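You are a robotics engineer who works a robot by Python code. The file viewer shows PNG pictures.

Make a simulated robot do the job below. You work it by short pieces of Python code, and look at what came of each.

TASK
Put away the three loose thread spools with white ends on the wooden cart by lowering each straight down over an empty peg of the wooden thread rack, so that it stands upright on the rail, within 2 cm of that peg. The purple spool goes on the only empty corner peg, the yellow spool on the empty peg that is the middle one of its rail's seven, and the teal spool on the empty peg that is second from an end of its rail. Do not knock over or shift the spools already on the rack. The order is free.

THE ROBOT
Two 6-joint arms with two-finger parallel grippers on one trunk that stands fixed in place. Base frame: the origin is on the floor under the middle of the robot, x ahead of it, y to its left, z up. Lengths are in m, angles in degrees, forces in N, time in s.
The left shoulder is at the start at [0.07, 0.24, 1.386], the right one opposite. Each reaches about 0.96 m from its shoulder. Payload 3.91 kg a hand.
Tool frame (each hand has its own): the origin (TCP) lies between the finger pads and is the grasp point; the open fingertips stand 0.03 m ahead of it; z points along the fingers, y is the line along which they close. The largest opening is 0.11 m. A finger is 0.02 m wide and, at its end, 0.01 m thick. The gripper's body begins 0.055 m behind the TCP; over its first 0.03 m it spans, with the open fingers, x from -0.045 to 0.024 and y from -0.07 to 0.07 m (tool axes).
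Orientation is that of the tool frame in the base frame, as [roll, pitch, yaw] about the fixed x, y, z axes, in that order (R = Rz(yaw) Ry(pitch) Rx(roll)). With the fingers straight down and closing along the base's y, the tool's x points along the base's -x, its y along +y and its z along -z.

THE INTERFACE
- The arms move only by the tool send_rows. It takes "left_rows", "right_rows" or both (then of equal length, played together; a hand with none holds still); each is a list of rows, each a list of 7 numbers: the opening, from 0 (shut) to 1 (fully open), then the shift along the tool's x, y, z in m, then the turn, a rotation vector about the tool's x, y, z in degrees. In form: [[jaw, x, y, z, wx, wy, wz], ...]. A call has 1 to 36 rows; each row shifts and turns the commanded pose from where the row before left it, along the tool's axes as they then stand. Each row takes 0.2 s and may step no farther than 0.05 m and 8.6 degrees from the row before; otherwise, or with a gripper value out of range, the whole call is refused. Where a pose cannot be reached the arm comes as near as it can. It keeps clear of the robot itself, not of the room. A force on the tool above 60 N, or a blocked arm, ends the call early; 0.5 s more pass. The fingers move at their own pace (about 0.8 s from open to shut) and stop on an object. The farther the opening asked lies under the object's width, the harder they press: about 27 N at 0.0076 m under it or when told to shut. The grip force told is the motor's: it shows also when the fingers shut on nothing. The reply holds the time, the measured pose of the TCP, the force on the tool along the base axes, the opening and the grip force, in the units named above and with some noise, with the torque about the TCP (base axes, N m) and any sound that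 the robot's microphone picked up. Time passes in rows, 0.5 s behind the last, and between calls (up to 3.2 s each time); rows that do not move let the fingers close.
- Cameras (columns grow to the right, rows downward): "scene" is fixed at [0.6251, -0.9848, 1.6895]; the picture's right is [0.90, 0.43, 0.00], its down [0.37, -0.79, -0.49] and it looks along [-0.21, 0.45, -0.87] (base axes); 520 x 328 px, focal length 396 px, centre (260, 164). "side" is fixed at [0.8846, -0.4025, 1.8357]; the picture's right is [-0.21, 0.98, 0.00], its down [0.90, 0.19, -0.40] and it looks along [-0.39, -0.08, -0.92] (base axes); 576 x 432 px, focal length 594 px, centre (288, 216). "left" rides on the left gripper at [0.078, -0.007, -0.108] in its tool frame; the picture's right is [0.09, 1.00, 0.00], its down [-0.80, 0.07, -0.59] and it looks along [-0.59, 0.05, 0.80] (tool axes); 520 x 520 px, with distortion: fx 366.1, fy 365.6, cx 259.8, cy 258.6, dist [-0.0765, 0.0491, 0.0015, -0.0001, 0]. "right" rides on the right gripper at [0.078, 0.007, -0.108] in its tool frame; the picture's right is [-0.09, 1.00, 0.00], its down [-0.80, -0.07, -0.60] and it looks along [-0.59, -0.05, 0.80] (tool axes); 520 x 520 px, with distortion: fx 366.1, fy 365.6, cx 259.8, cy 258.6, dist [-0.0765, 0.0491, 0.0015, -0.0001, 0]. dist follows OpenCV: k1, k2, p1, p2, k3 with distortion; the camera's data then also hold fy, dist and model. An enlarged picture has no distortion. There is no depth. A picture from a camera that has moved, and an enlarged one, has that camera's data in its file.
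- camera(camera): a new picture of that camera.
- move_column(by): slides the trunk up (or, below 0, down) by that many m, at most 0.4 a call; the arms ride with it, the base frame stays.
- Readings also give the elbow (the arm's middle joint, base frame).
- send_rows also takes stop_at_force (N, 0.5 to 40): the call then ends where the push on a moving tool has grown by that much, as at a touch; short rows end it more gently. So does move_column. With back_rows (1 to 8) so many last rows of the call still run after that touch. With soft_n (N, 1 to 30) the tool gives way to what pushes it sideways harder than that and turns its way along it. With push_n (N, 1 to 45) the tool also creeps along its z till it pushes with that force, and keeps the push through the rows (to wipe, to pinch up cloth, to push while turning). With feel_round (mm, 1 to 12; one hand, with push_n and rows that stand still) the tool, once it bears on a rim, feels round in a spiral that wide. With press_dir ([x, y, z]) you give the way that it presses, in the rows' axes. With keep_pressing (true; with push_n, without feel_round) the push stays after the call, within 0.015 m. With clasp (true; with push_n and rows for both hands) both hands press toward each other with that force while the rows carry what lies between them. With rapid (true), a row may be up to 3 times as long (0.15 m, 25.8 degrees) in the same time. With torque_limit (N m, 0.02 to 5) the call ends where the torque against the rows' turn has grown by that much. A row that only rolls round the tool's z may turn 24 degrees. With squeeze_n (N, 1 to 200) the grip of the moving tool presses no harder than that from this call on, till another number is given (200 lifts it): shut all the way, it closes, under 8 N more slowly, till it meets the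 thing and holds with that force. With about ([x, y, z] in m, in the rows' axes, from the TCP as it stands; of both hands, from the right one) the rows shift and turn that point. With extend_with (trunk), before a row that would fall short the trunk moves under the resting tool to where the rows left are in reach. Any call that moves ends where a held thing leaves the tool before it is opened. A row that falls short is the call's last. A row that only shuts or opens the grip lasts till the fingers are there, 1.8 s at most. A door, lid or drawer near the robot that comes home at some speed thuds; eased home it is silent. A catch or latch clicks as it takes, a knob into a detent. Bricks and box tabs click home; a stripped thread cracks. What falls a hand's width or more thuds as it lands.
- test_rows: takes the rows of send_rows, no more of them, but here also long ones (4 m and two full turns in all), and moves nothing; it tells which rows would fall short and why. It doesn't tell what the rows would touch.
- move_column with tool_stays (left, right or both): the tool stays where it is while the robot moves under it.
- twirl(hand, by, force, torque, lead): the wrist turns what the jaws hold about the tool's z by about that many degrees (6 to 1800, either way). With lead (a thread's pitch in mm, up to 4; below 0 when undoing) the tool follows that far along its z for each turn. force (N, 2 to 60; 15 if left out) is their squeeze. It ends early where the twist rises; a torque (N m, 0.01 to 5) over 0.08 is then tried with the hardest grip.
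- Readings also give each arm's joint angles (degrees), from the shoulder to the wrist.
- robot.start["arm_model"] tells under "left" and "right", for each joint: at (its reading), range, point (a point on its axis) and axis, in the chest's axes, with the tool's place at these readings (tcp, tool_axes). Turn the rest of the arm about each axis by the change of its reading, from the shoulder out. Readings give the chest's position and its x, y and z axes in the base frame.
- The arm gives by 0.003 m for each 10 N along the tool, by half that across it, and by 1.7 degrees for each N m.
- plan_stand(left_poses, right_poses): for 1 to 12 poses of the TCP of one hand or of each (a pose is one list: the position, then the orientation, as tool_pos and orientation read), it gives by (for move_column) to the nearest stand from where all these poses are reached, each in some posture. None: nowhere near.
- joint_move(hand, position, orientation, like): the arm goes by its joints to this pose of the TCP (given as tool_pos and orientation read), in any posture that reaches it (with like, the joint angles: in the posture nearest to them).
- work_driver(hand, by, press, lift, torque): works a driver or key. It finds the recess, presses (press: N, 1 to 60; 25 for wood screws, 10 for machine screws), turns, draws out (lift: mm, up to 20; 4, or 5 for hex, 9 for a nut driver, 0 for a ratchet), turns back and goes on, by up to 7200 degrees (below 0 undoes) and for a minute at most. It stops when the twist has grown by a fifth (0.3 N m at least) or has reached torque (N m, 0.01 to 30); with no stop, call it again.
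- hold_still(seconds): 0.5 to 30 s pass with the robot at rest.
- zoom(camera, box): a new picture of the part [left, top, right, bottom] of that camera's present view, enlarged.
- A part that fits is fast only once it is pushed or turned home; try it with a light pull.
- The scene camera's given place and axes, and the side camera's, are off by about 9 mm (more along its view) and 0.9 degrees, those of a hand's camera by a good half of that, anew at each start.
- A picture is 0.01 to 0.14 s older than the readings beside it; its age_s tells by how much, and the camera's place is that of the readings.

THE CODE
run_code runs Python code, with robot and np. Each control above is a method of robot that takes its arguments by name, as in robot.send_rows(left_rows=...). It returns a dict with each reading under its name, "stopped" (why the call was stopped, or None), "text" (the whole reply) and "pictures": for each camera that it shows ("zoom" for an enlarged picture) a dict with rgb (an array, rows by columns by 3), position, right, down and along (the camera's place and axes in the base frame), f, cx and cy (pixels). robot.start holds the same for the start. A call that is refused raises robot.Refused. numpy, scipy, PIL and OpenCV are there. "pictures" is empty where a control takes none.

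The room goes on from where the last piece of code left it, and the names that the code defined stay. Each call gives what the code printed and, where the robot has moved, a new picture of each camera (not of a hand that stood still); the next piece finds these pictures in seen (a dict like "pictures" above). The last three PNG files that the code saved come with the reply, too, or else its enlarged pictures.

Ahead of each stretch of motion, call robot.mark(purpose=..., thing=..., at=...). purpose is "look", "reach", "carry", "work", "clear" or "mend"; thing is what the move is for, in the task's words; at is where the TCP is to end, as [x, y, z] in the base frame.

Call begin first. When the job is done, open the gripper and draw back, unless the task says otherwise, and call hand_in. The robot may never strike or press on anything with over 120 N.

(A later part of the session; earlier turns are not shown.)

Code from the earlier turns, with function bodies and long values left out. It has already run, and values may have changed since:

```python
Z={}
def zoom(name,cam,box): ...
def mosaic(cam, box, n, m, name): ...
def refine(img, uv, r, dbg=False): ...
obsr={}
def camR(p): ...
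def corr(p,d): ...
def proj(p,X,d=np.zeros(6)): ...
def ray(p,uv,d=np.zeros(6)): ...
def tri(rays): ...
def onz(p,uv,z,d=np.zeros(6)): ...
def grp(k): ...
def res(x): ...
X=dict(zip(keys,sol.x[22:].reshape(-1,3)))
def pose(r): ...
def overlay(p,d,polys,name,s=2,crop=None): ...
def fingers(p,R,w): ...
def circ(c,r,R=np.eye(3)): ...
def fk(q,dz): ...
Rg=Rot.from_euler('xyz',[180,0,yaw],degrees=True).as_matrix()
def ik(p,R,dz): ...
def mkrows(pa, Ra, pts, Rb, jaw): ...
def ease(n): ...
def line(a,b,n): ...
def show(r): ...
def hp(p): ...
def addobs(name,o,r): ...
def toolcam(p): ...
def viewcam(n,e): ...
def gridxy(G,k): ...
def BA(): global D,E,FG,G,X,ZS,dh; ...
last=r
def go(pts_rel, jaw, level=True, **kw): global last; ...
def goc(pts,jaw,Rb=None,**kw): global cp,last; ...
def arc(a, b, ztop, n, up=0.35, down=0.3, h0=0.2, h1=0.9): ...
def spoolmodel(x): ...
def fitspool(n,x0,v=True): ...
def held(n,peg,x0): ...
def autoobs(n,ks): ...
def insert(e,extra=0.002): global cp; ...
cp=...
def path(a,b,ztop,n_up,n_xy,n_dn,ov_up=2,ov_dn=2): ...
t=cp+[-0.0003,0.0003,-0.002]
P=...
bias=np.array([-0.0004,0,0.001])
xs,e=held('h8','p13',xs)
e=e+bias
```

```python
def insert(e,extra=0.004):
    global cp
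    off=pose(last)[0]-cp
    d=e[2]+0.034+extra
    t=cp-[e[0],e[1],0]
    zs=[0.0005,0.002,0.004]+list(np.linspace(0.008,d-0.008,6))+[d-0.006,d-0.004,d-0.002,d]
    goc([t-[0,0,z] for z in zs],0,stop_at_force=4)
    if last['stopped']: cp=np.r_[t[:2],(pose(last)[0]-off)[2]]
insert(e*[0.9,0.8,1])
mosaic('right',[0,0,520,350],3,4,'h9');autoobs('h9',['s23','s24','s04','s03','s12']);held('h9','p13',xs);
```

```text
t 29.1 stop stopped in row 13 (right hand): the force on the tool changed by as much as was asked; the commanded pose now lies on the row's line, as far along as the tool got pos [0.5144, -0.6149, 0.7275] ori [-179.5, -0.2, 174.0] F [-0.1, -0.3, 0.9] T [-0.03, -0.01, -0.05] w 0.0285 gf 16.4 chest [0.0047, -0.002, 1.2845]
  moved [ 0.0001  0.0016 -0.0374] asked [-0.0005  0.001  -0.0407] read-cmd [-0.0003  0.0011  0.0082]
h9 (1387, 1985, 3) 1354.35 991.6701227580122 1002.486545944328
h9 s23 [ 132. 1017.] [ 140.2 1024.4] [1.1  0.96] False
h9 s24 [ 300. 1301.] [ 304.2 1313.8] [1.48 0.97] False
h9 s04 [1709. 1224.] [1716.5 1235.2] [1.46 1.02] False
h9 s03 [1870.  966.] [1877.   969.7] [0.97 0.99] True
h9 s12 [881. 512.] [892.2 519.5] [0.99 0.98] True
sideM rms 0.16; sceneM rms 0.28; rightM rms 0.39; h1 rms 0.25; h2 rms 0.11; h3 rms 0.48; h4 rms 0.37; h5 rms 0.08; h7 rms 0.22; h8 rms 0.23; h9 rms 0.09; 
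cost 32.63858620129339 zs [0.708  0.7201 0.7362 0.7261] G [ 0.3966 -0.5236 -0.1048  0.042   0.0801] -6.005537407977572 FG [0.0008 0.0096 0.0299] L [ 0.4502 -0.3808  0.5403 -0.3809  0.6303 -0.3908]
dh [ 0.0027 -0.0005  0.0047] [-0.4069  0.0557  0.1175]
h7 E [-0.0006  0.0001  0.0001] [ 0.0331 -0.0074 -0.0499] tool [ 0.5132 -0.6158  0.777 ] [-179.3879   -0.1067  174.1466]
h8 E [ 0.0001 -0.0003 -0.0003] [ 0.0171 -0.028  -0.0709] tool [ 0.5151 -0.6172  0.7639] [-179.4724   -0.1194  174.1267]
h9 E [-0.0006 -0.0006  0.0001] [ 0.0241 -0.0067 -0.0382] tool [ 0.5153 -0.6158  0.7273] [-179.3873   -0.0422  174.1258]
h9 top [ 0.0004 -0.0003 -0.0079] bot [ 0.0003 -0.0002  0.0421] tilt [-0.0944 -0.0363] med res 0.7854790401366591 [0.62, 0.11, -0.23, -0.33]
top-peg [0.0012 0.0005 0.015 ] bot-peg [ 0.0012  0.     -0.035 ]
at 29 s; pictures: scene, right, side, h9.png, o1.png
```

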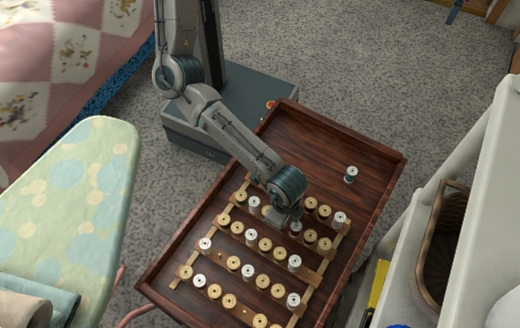

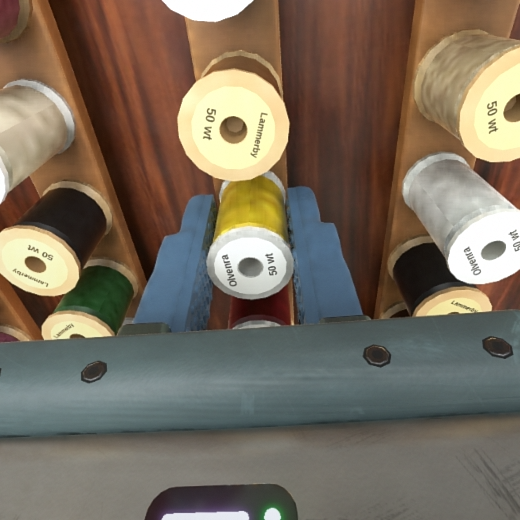

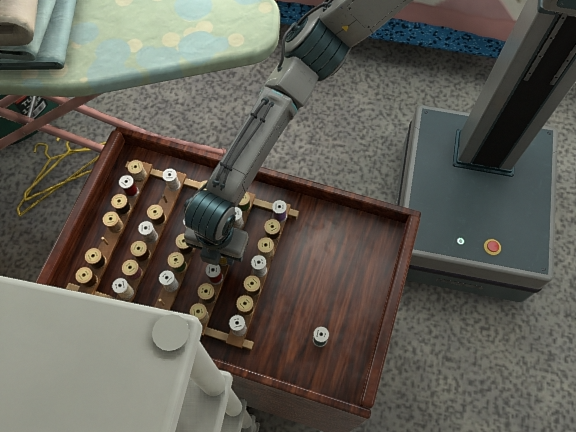

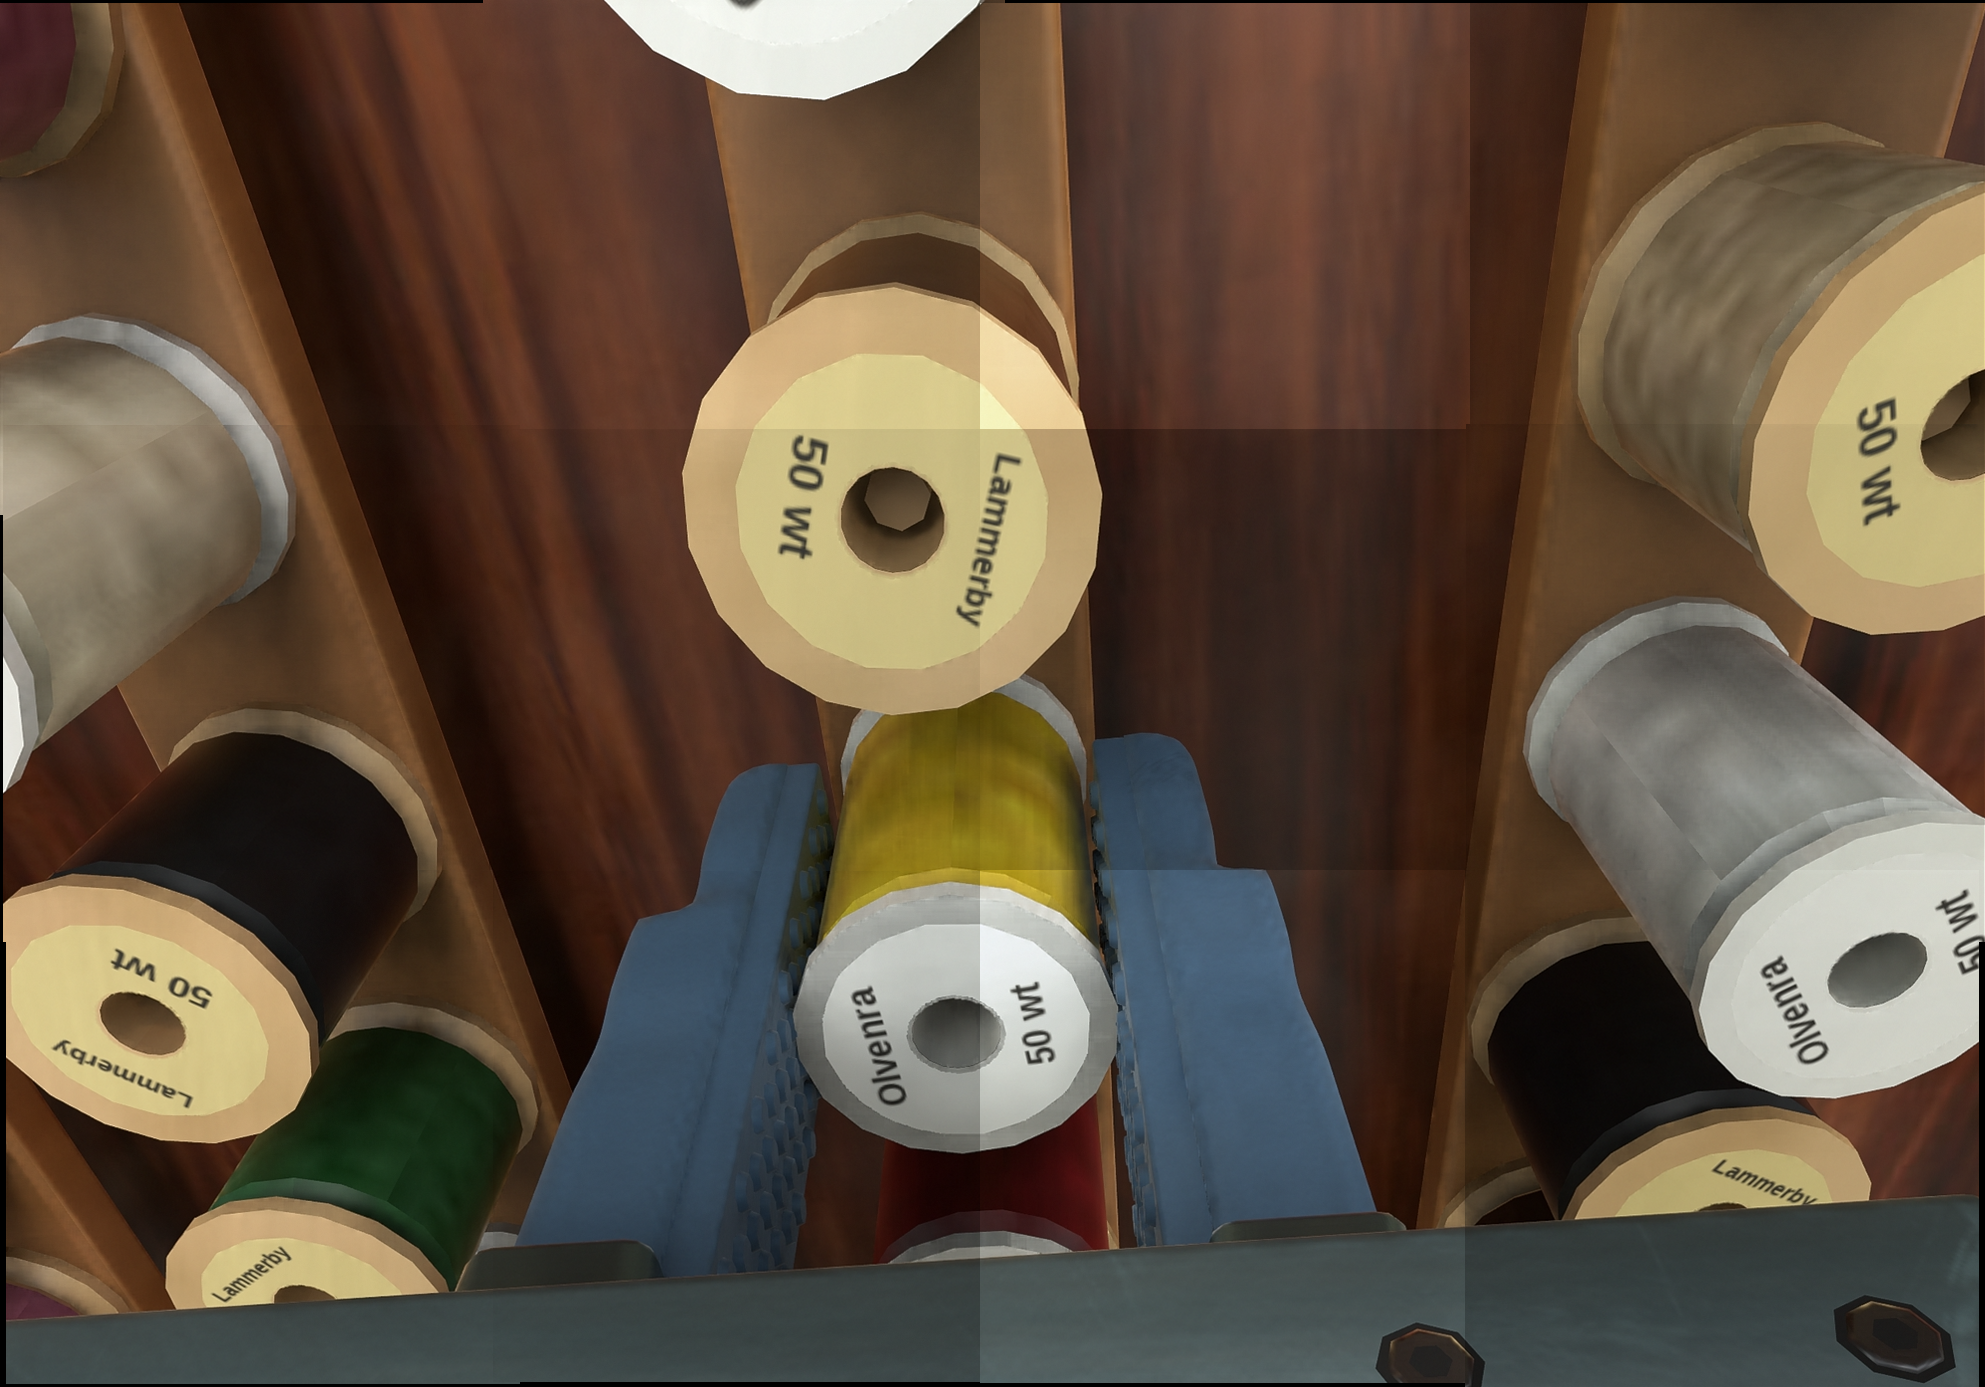

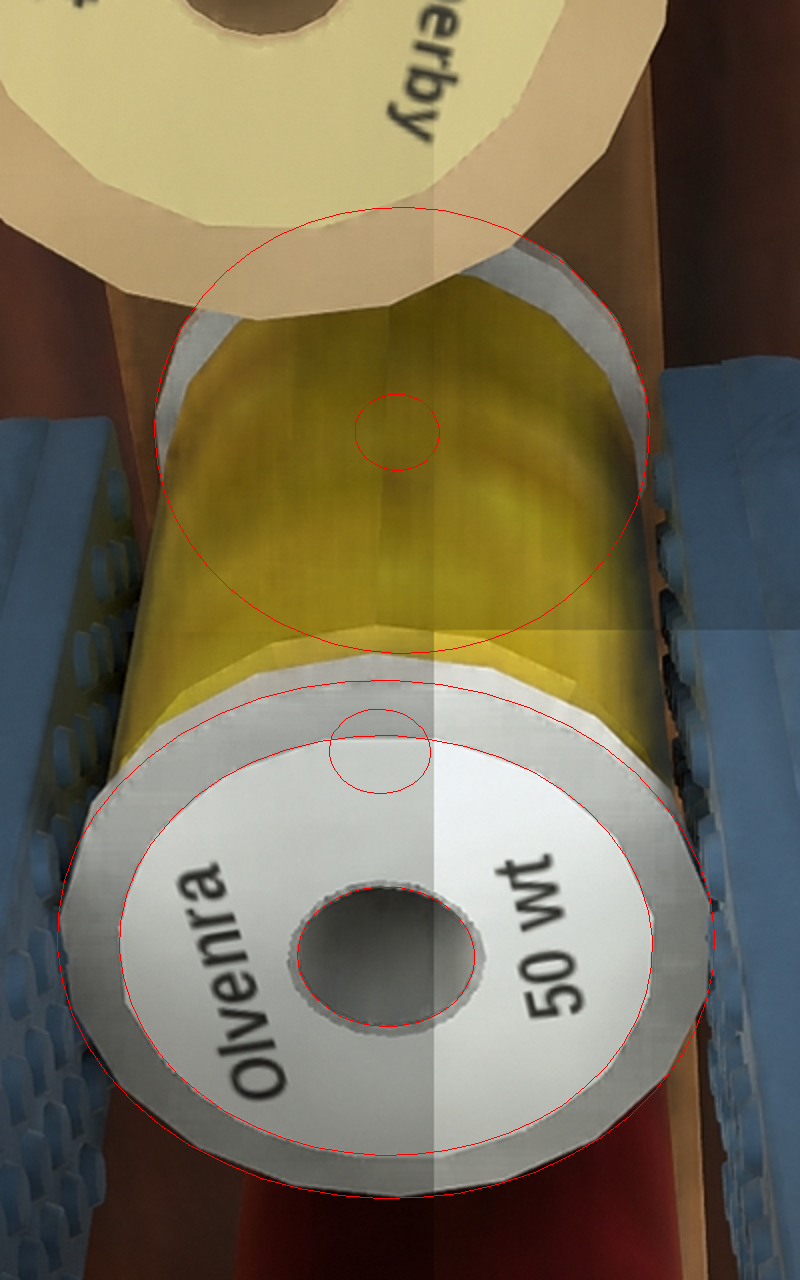

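```python
P=path(cp,np.r_[X['T'][:2]+[0.001,0.0003],0.693],0.792,5,9,6,ov_up=1,ov_dn=3)
print(robot.test_rows(right_rows=mkrows(cp,Rg,P,Rg,0.5))['text'])
robot.mark(purpose='clear',thing='yellow spool',at=[0.514,-0.615,0.795])
goc([cp.copy()],0.5)
robot.mark(purpose='reach',thing='teal spool',at=[0.6303,-0.3908,0.699])
goc(P,0.5)
mosaic('right',[100,120,420,350],2,2,'h10');fitspool('h10',viewcam('h10',np.zeros(6))[2].T.dot(X['T']-hp(Z['h10'])[0]).tolist()+[0,0]);print(X['T']-hp(Z['h10'])[0])
zoom('sceneZ','scene',[230,170,340,250]);
```

```text
every row is in reach
t 29.8 stop None pos [0.5153, -0.616, 0.7279] ori [-179.5, -0.2, 174.0] F [-0.6, -0.3, 0.0] T [-0.03, -0.01, -0.02] w 0.0555 gf 0.0 chest [0.0046, -0.0019, 1.2846]
  moved [ 0.0009 -0.0011  0.0004] asked [0. 0. 0.] read-cmd [ 0.0006 -0.      0.0053]
t 33.4 stop None pos [0.632, -0.3912, 0.6955] ori [-179.9, 0.1, 174.0] F [0.1, 0.4, 0.2] T [-0.02, 0.01, -0.04] w 0.0555 gf 0.1 chest [0.0045, -0.0007, 1.2848]
  moved [ 0.1167  0.2248 -0.0324] asked [ 0.1166  0.2255 -0.0296] read-cmd [ 0.0007 -0.0007  0.0025]
h10 (876, 1018, 3) 1110.85 508.48767605633805 512.59970657277
h10 top [ 0.0007 -0.0002 -0.0107] bot [0.001  0.0001 0.0393] tilt [-0.3003  0.3367] med res 0.557243228400989 [0.47, 0.0, -0.22, -0.39]
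[-0.0028 -0.0001  0.0113]
sceneZ {'position': array([ 0.6251, -0.9848,  1.6895]), 'right': array([0.9032, 0.4292, 0.    ]), 'down': array([ 0.3731, -0.7851, -0.4944]), 'along': array([-0.2122,  0.4465, -0.8692]), 'f': 1622.1, 'cx': 157.5, 'cy': -24.6, 'age_s': 0.032, 'rgb': (328, 520, 3)}
at 33 s; pictures: scene, right, side, h10.png, sceneZ.png
```

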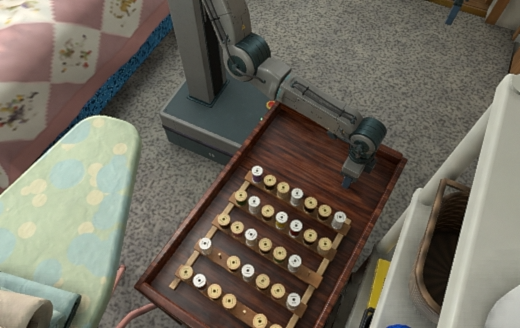

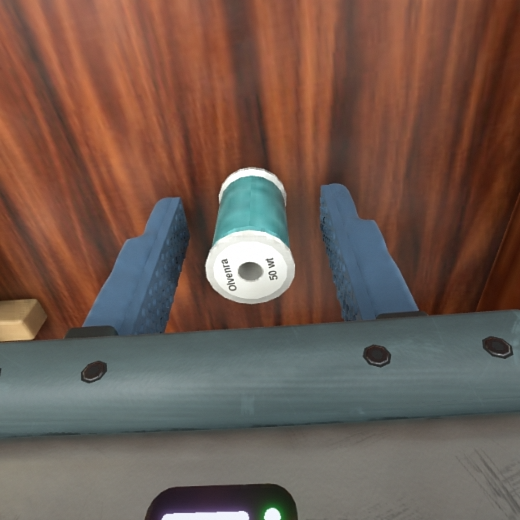

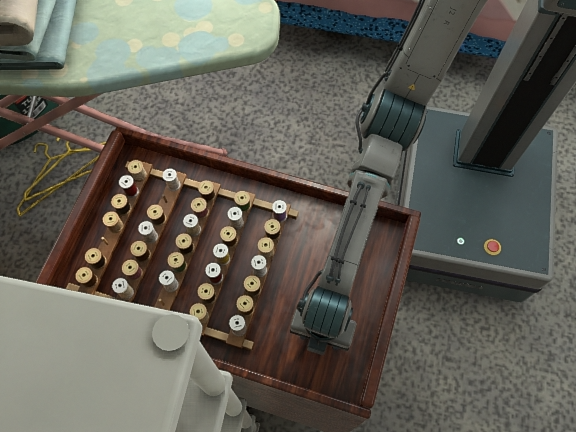

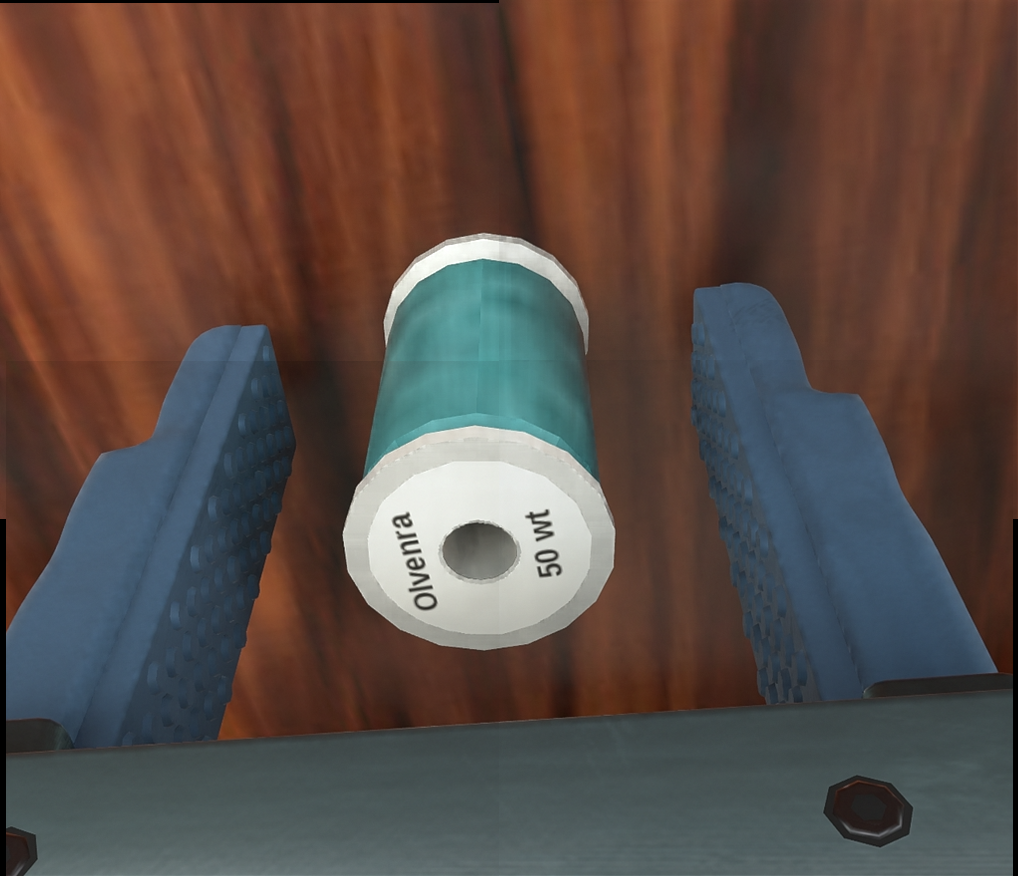

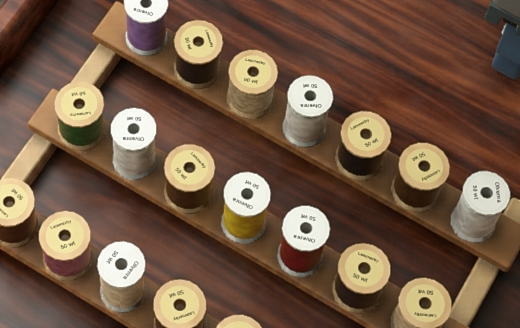

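```python
t=cp+[-0.0003,0,0]
P=path(t,np.r_[X['p31'][:2]+[0.001,-0.0008],0.768],0.80,6,15,4,ov_up=3,ov_dn=1)
print(robot.test_rows(right_rows=mkrows(t,Rg,P+[P[-1]-[0,0,.049]],Rg,0.5))['text'])
goc([t,t,t],[0.4,0,0],squeeze_n=18)
if 0.024<last['right_gripper_width']<0.032 and last['right_gripper_force']>8:
    robot.mark(purpose='carry',thing='teal spool',at=[*map(float,X['p31'][:2]),0.725])
    goc(P,0)
    mosaic('right',[0,0,520,350],3,4,'h11');autoobs('h11',['s20','s21','s22','s40','s41','s42','s30'])
    xs,e=held('h11','p31',[0.0005,-0.0002,-0.0107,0,0])
```

```text
every row is in reach
t 35.3 stop None pos [0.631, -0.3895, 0.6961] ori [-179.5, -0.1, 174.1] F [0.2, -0.7, 1.6] T [0.02, 0.01, -0.01] w 0.028 gf 16.1 chest [0.004, -0.0006, 1.2848]
  moved [-0.001   0.0017  0.0006] asked [-0.0003  0.      0.    ] read-cmd [-0.      0.001   0.0031]
t 39.9 stop None pos [0.4137, -0.7672, 0.7725] ori [-179.5, -0.1, 174.1] F [0.7, -1.1, 0.1] T [0.02, -0.04, 0.02] w 0.028 gf 16.7 chest [0.0052, -0.0025, 1.2859]
  moved [-0.2173 -0.3777  0.0764] asked [-0.2167 -0.3771  0.075 ] read-cmd [-0.0006  0.0005  0.0045]
h11 (1387, 1985, 3) 1354.35 991.6701227580122 1002.486545944328
h11 s20 [1731.  324.] [1733.8  314.2] [1.12 0.97] False
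h11 s21 [1647.  710.] [1647.9  702.1] [0.98 0.99] True
h11 s22 [1612. 1037.] [1611.9 1033.8] [1.11 0.99] False
h11 s40 [202. 467.] [191.8 458.3] [1.06 0.97] True
h11 s41 [315. 852.] [308.2 849.7] [1.17 0.99] False
h11 s42 [ 455. 1067.] [ 451.  1062.9] [0.96 0.99] True
h11 s30 [938. 423.] [934.2 411.9] [0.99 0.99] True
sideM rms 0.17; sceneM rms 0.28; rightM rms 0.39; h1 rms 0.26; h2 rms 0.11; h3 rms 0.49; h4 rms 0.41; h5 rms 0.07; h7 rms 0.22; h8 rms 0.23; h9 rms 0.1; h11 rms 0.27; 
cost 34.037740914507886 zs [0.7081 0.7202 0.7363 0.7262] G [ 0.3965 -0.5235 -0.1056  0.042   0.0801] -6.050209063775368 FG [0.0008 0.0096 0.0299] L [ 0.4502 -0.3808  0.5403 -0.3809  0.6304 -0.3909]
dh [ 0.0027 -0.0005  0.0047] [-0.4357  0.0443  0.1557]
h8 E [-0.0001 -0.0004 -0.0003] [ 0.01   -0.0105 -0.0774] tool [ 0.5149 -0.6172  0.764 ] [-179.4636   -0.136   174.1202]
h9 E [-0.0007 -0.0006  0.0001] [ 0.0273 -0.0076 -0.0376] tool [ 0.5152 -0.6158  0.7273] [-179.3905   -0.0416  174.1264]
h11 E [ 0.0008  0.     -0.0003] [ 0.0566 -0.0809 -0.0466] tool [ 0.4136 -0.7679  0.7726] [-179.5394    0.1204  174.1397]
h11 top [ 0.0004 -0.0003 -0.0106] bot [ 0.0005 -0.0001  0.0394] tilt [-0.1901  0.1133] med res 0.6067692803273881 [0.6, 0.15, -0.29, -0.4]
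top-peg [ 0.0002 -0.0012  0.063 ] bot-peg [ 0.0002 -0.0014  0.013 ]
at 40 s; pictures: scene, right, side, h11.png, o1.png
```

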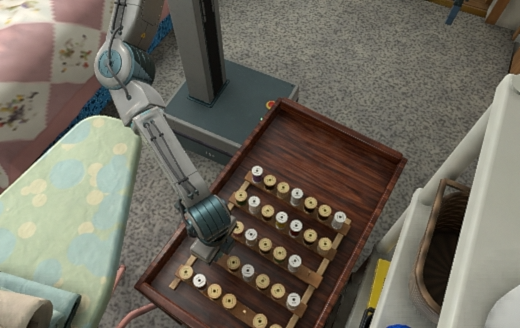

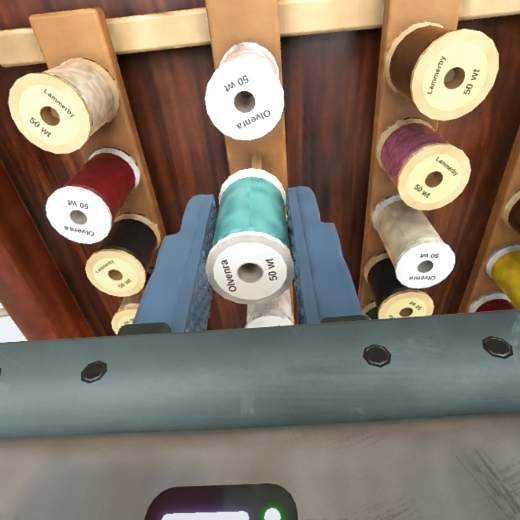

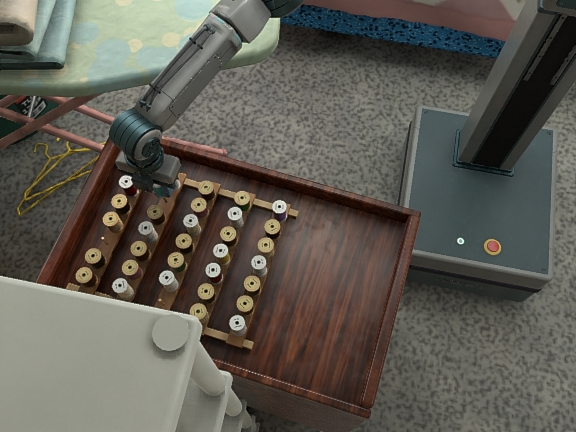

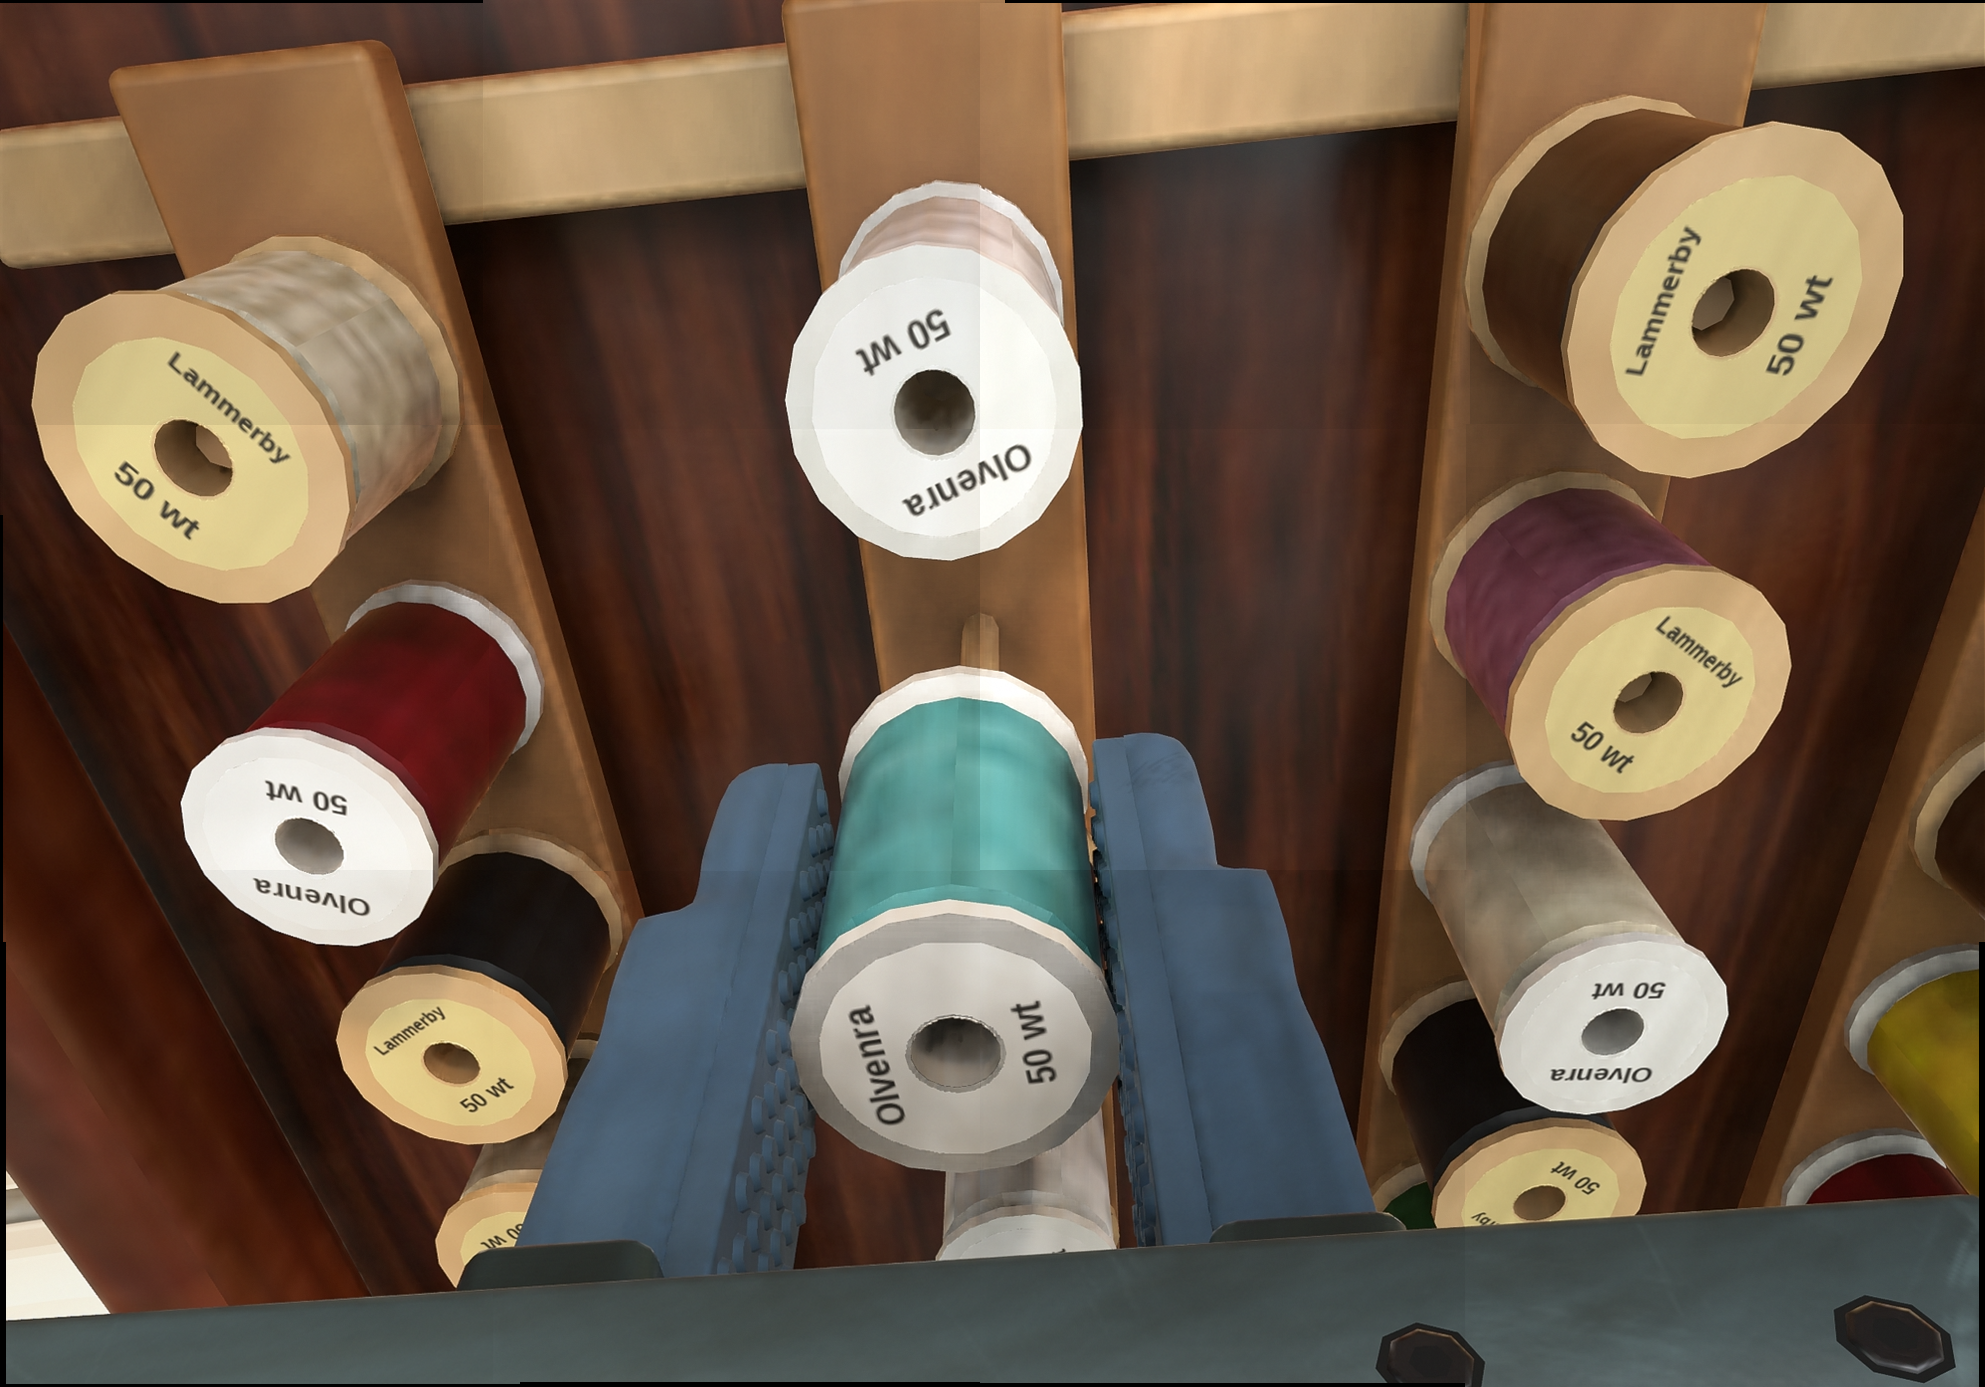

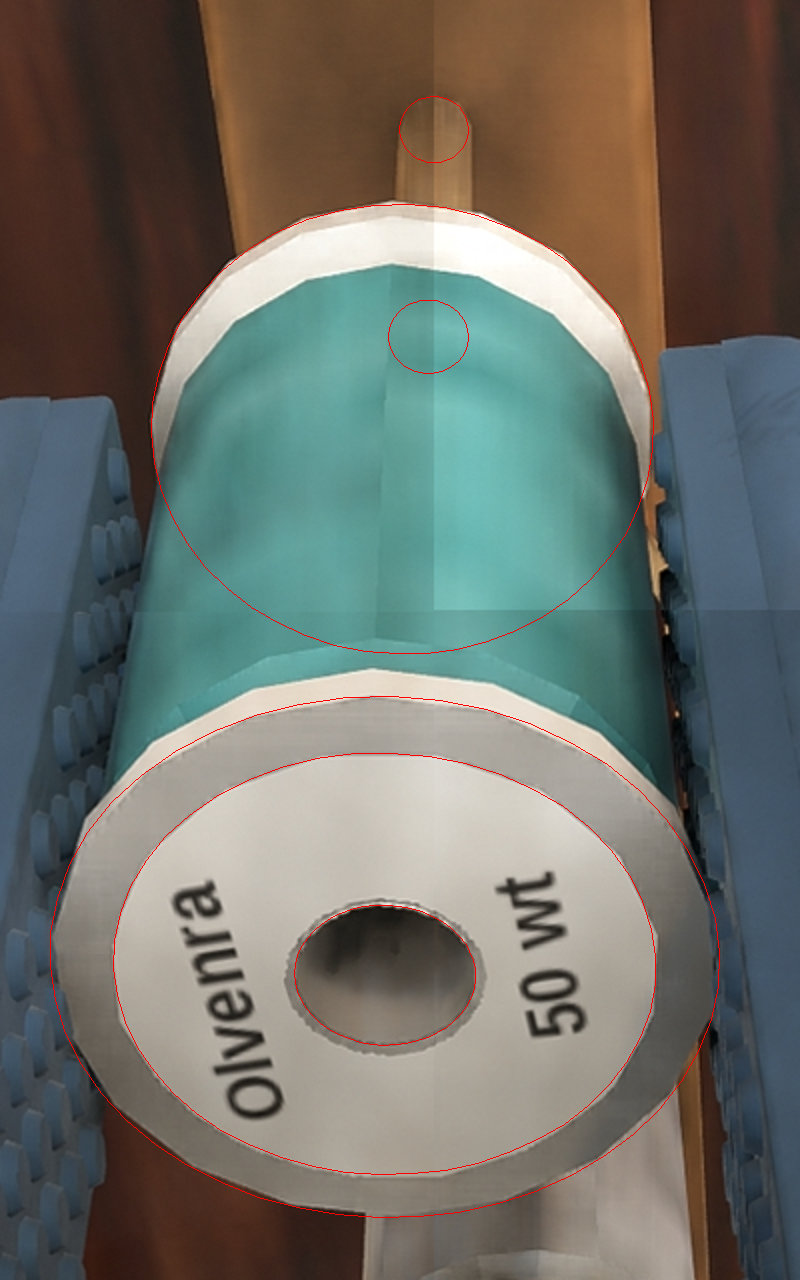

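```python
e=e+bias
goc(line(cp,cp+[-e[0],-e[1],-(e[2]-0.0045)],3),0)
mosaic('right',[0,0,520,350],3,4,'h12');autoobs('h12',['s20','s21','s22','s40','s41','s42','s30'])
xs,e=held('h12','p31',xs);e=e+bias;print('e',e)
if np.hypot(*e[:2])<0.0014 and len(obsr['h12'])>=3:
    insert(e*[0.7,0.7,1],extra=0.005)
    mosaic('right',[0,0,520,350],3,4,'h13');autoobs('h13',['s20','s21','s22','s41','s42','s30']);held('h13','p31',xs)
```

```text
t 40.9 stop None pos [0.4155, -0.7665, 0.7636] ori [-179.6, -0.1, 174.1] F [-0.9, 0.5, -0.1] T [0.01, -0.03, -0.02] w 0.028 gf 16.3 chest [0.0053, -0.0025, 1.2859]
  moved [ 0.0018  0.0007 -0.0089] asked [ 0.0002  0.0014 -0.0095] read-cmd [ 0.001  -0.0003  0.0051]
h12 (1387, 1985, 3) 1354.35 991.6701227580122 1002.486545944328
h12 s20 [1755.  328.] [1764.6  323.3] [0.98 0.99] True
h12 s21 [1662.  735.] [1670.   730.7] [0.97 0.99] True
h12 s22 [1623. 1075.] [1629.8 1073.1] [1.02 1.  ] True
h12 s40 [130. 479.] [135.  475.7] [1.06 0.97] True
h12 s41 [258. 884.] [263.6 884.9] [1.18 0.97] False
h12 s42 [ 415. 1102.] [ 419.8 1100.6] [0.95 0.99] True
h12 s30 [909. 434.] [917.9 428.9] [0.99 0.98] True
sideM rms 0.17; sceneM rms 0.28; rightM rms 0.39; h1 rms 0.26; h2 rms 0.11; h3 rms 0.49; h4 rms 0.43; h5 rms 0.07; h7 rms 0.21; h8 rms 0.22; h9 rms 0.1; h11 rms 0.25; h12 rms 0.39; 
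cost 35.78569838043907 zs [0.7083 0.7203 0.7364 0.7263] G [ 0.3965 -0.5234 -0.1058  0.042   0.08  ] -6.061969783991225 FG [0.0008 0.0096 0.0299] L [ 0.4501 -0.3808  0.5402 -0.3809  0.6302 -0.391 ]
dh [ 0.0027 -0.0006  0.0046] [-0.4481  0.0543  0.1716]
h9 E [-0.0008 -0.0005  0.0001] [ 0.0292 -0.0084 -0.0391] tool [ 0.5151 -0.6157  0.7274] [-179.3925   -0.041   174.125 ]
h11 E [ 0.0007  0.0003 -0.0003] [ 0.0481 -0.0781 -0.05  ] tool [ 0.4136 -0.7677  0.7726] [-179.5307    0.1184  174.1364]
h12 E [ 0.0002 -0.0006 -0.    ] [ 0.0571 -0.0272 -0.0157] tool [ 0.4145 -0.7666  0.7635] [-179.5175    0.1428  174.1848]
h12 top [ 0.0004 -0.0003 -0.0106] bot [ 0.0005 -0.0001  0.0394] tilt [-0.2205  0.0987] med res 0.7000968754975401 [0.66, 0.01, -0.31, -0.42]
top-peg [ 0.0011 -0.0002  0.0538] bot-peg [ 0.0011 -0.0004  0.0038]
e [ 0.0007 -0.0004  0.0048]
t 44.2 stop stopped in row 13 (right hand): the force on the tool changed by as much as was asked; the commanded pose now lies on the row's line, as far along as the tool got pos [0.4146, -0.7662, 0.7251] ori [-179.6, -0.1, 174.0] F [1.0, 0.5, 2.9] T [0.02, -0.01, -0.01] w 0.028 gf 16.3 chest [0.0041, -0.0013, 1.2858]
  moved [-0.0009  0.0003 -0.0385] asked [-0.0005  0.0003 -0.0438] read-cmd [ 0.0006 -0.0003  0.0104]
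h13 (1387, 1985, 3) 1354.35 991.6701227580122 1002.486545944328
h13 s21 [1840.  917.] [1844.   926.5] [0.96 0.99] True
h13 s22 [1771. 1312.] [1764.6 1311.7] [1.59 0.99] False
h13 s41 [  78. 1106.] [  81.2 1124.3] [1.43 0.93] False
h13 s42 [ 304. 1321.] [ 298.2 1328.3] [1.51 1.01] False
h13 s30 [891. 574.] [895.8 585.8] [0.98 0.99] True
sideM rms 0.17; sceneM rms 0.28; rightM rms 0.39; h1 rms 0.26; h2 rms 0.1; h3 rms 0.49; h4 rms 0.43; h5 rms 0.08; h7 rms 0.21; h8 rms 0.22; h9 rms 0.1; h11 rms 0.25; h12 rms 0.39; h13 rms 0.03; 
cost 36.28420948111988 zs [0.7084 0.7204 0.7365 0.7264] G [ 0.3965 -0.5234 -0.1055  0.042   0.08  ] -6.042462553990019 FG [0.0008 0.0096 0.0298] L [ 0.4501 -0.3808  0.5401 -0.3809  0.6301 -0.391 ]
dh [ 0.0027 -0.0006  0.0046] [-0.4525  0.0631  0.1576]
h11 E [ 0.0008  0.0004 -0.0003] [ 0.0502 -0.0775 -0.047 ] tool [ 0.4137 -0.7676  0.7726] [-179.5327    0.1177  174.1394]
h12 E [ 0.0003 -0.0006  0.    ] [ 0.0591 -0.0256 -0.0129] tool [ 0.4146 -0.7666  0.7636] [-179.5193    0.141   174.1876]
h13 E [-0.0006 -0.0002 -0.0004] [-0.0132 -0.0072 -0.0011] tool [ 0.4142 -0.7668  0.7245] [-179.5762    0.1301  174.1784]
h13 top [ 0.0005 -0.0003 -0.0108] bot [ 0.0008 -0.0004  0.0392] tilt [0.1472 0.3258] med res 0.7285664877519653 [0.46, -0.29, -0.24, -0.27]
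top-peg [ 0.0006 -0.0004  0.0149] bot-peg [ 0.0004 -0.0009 -0.0351]
at 44 s; pictures: scene, right, side, h12.png, h13.png, o1.png
```

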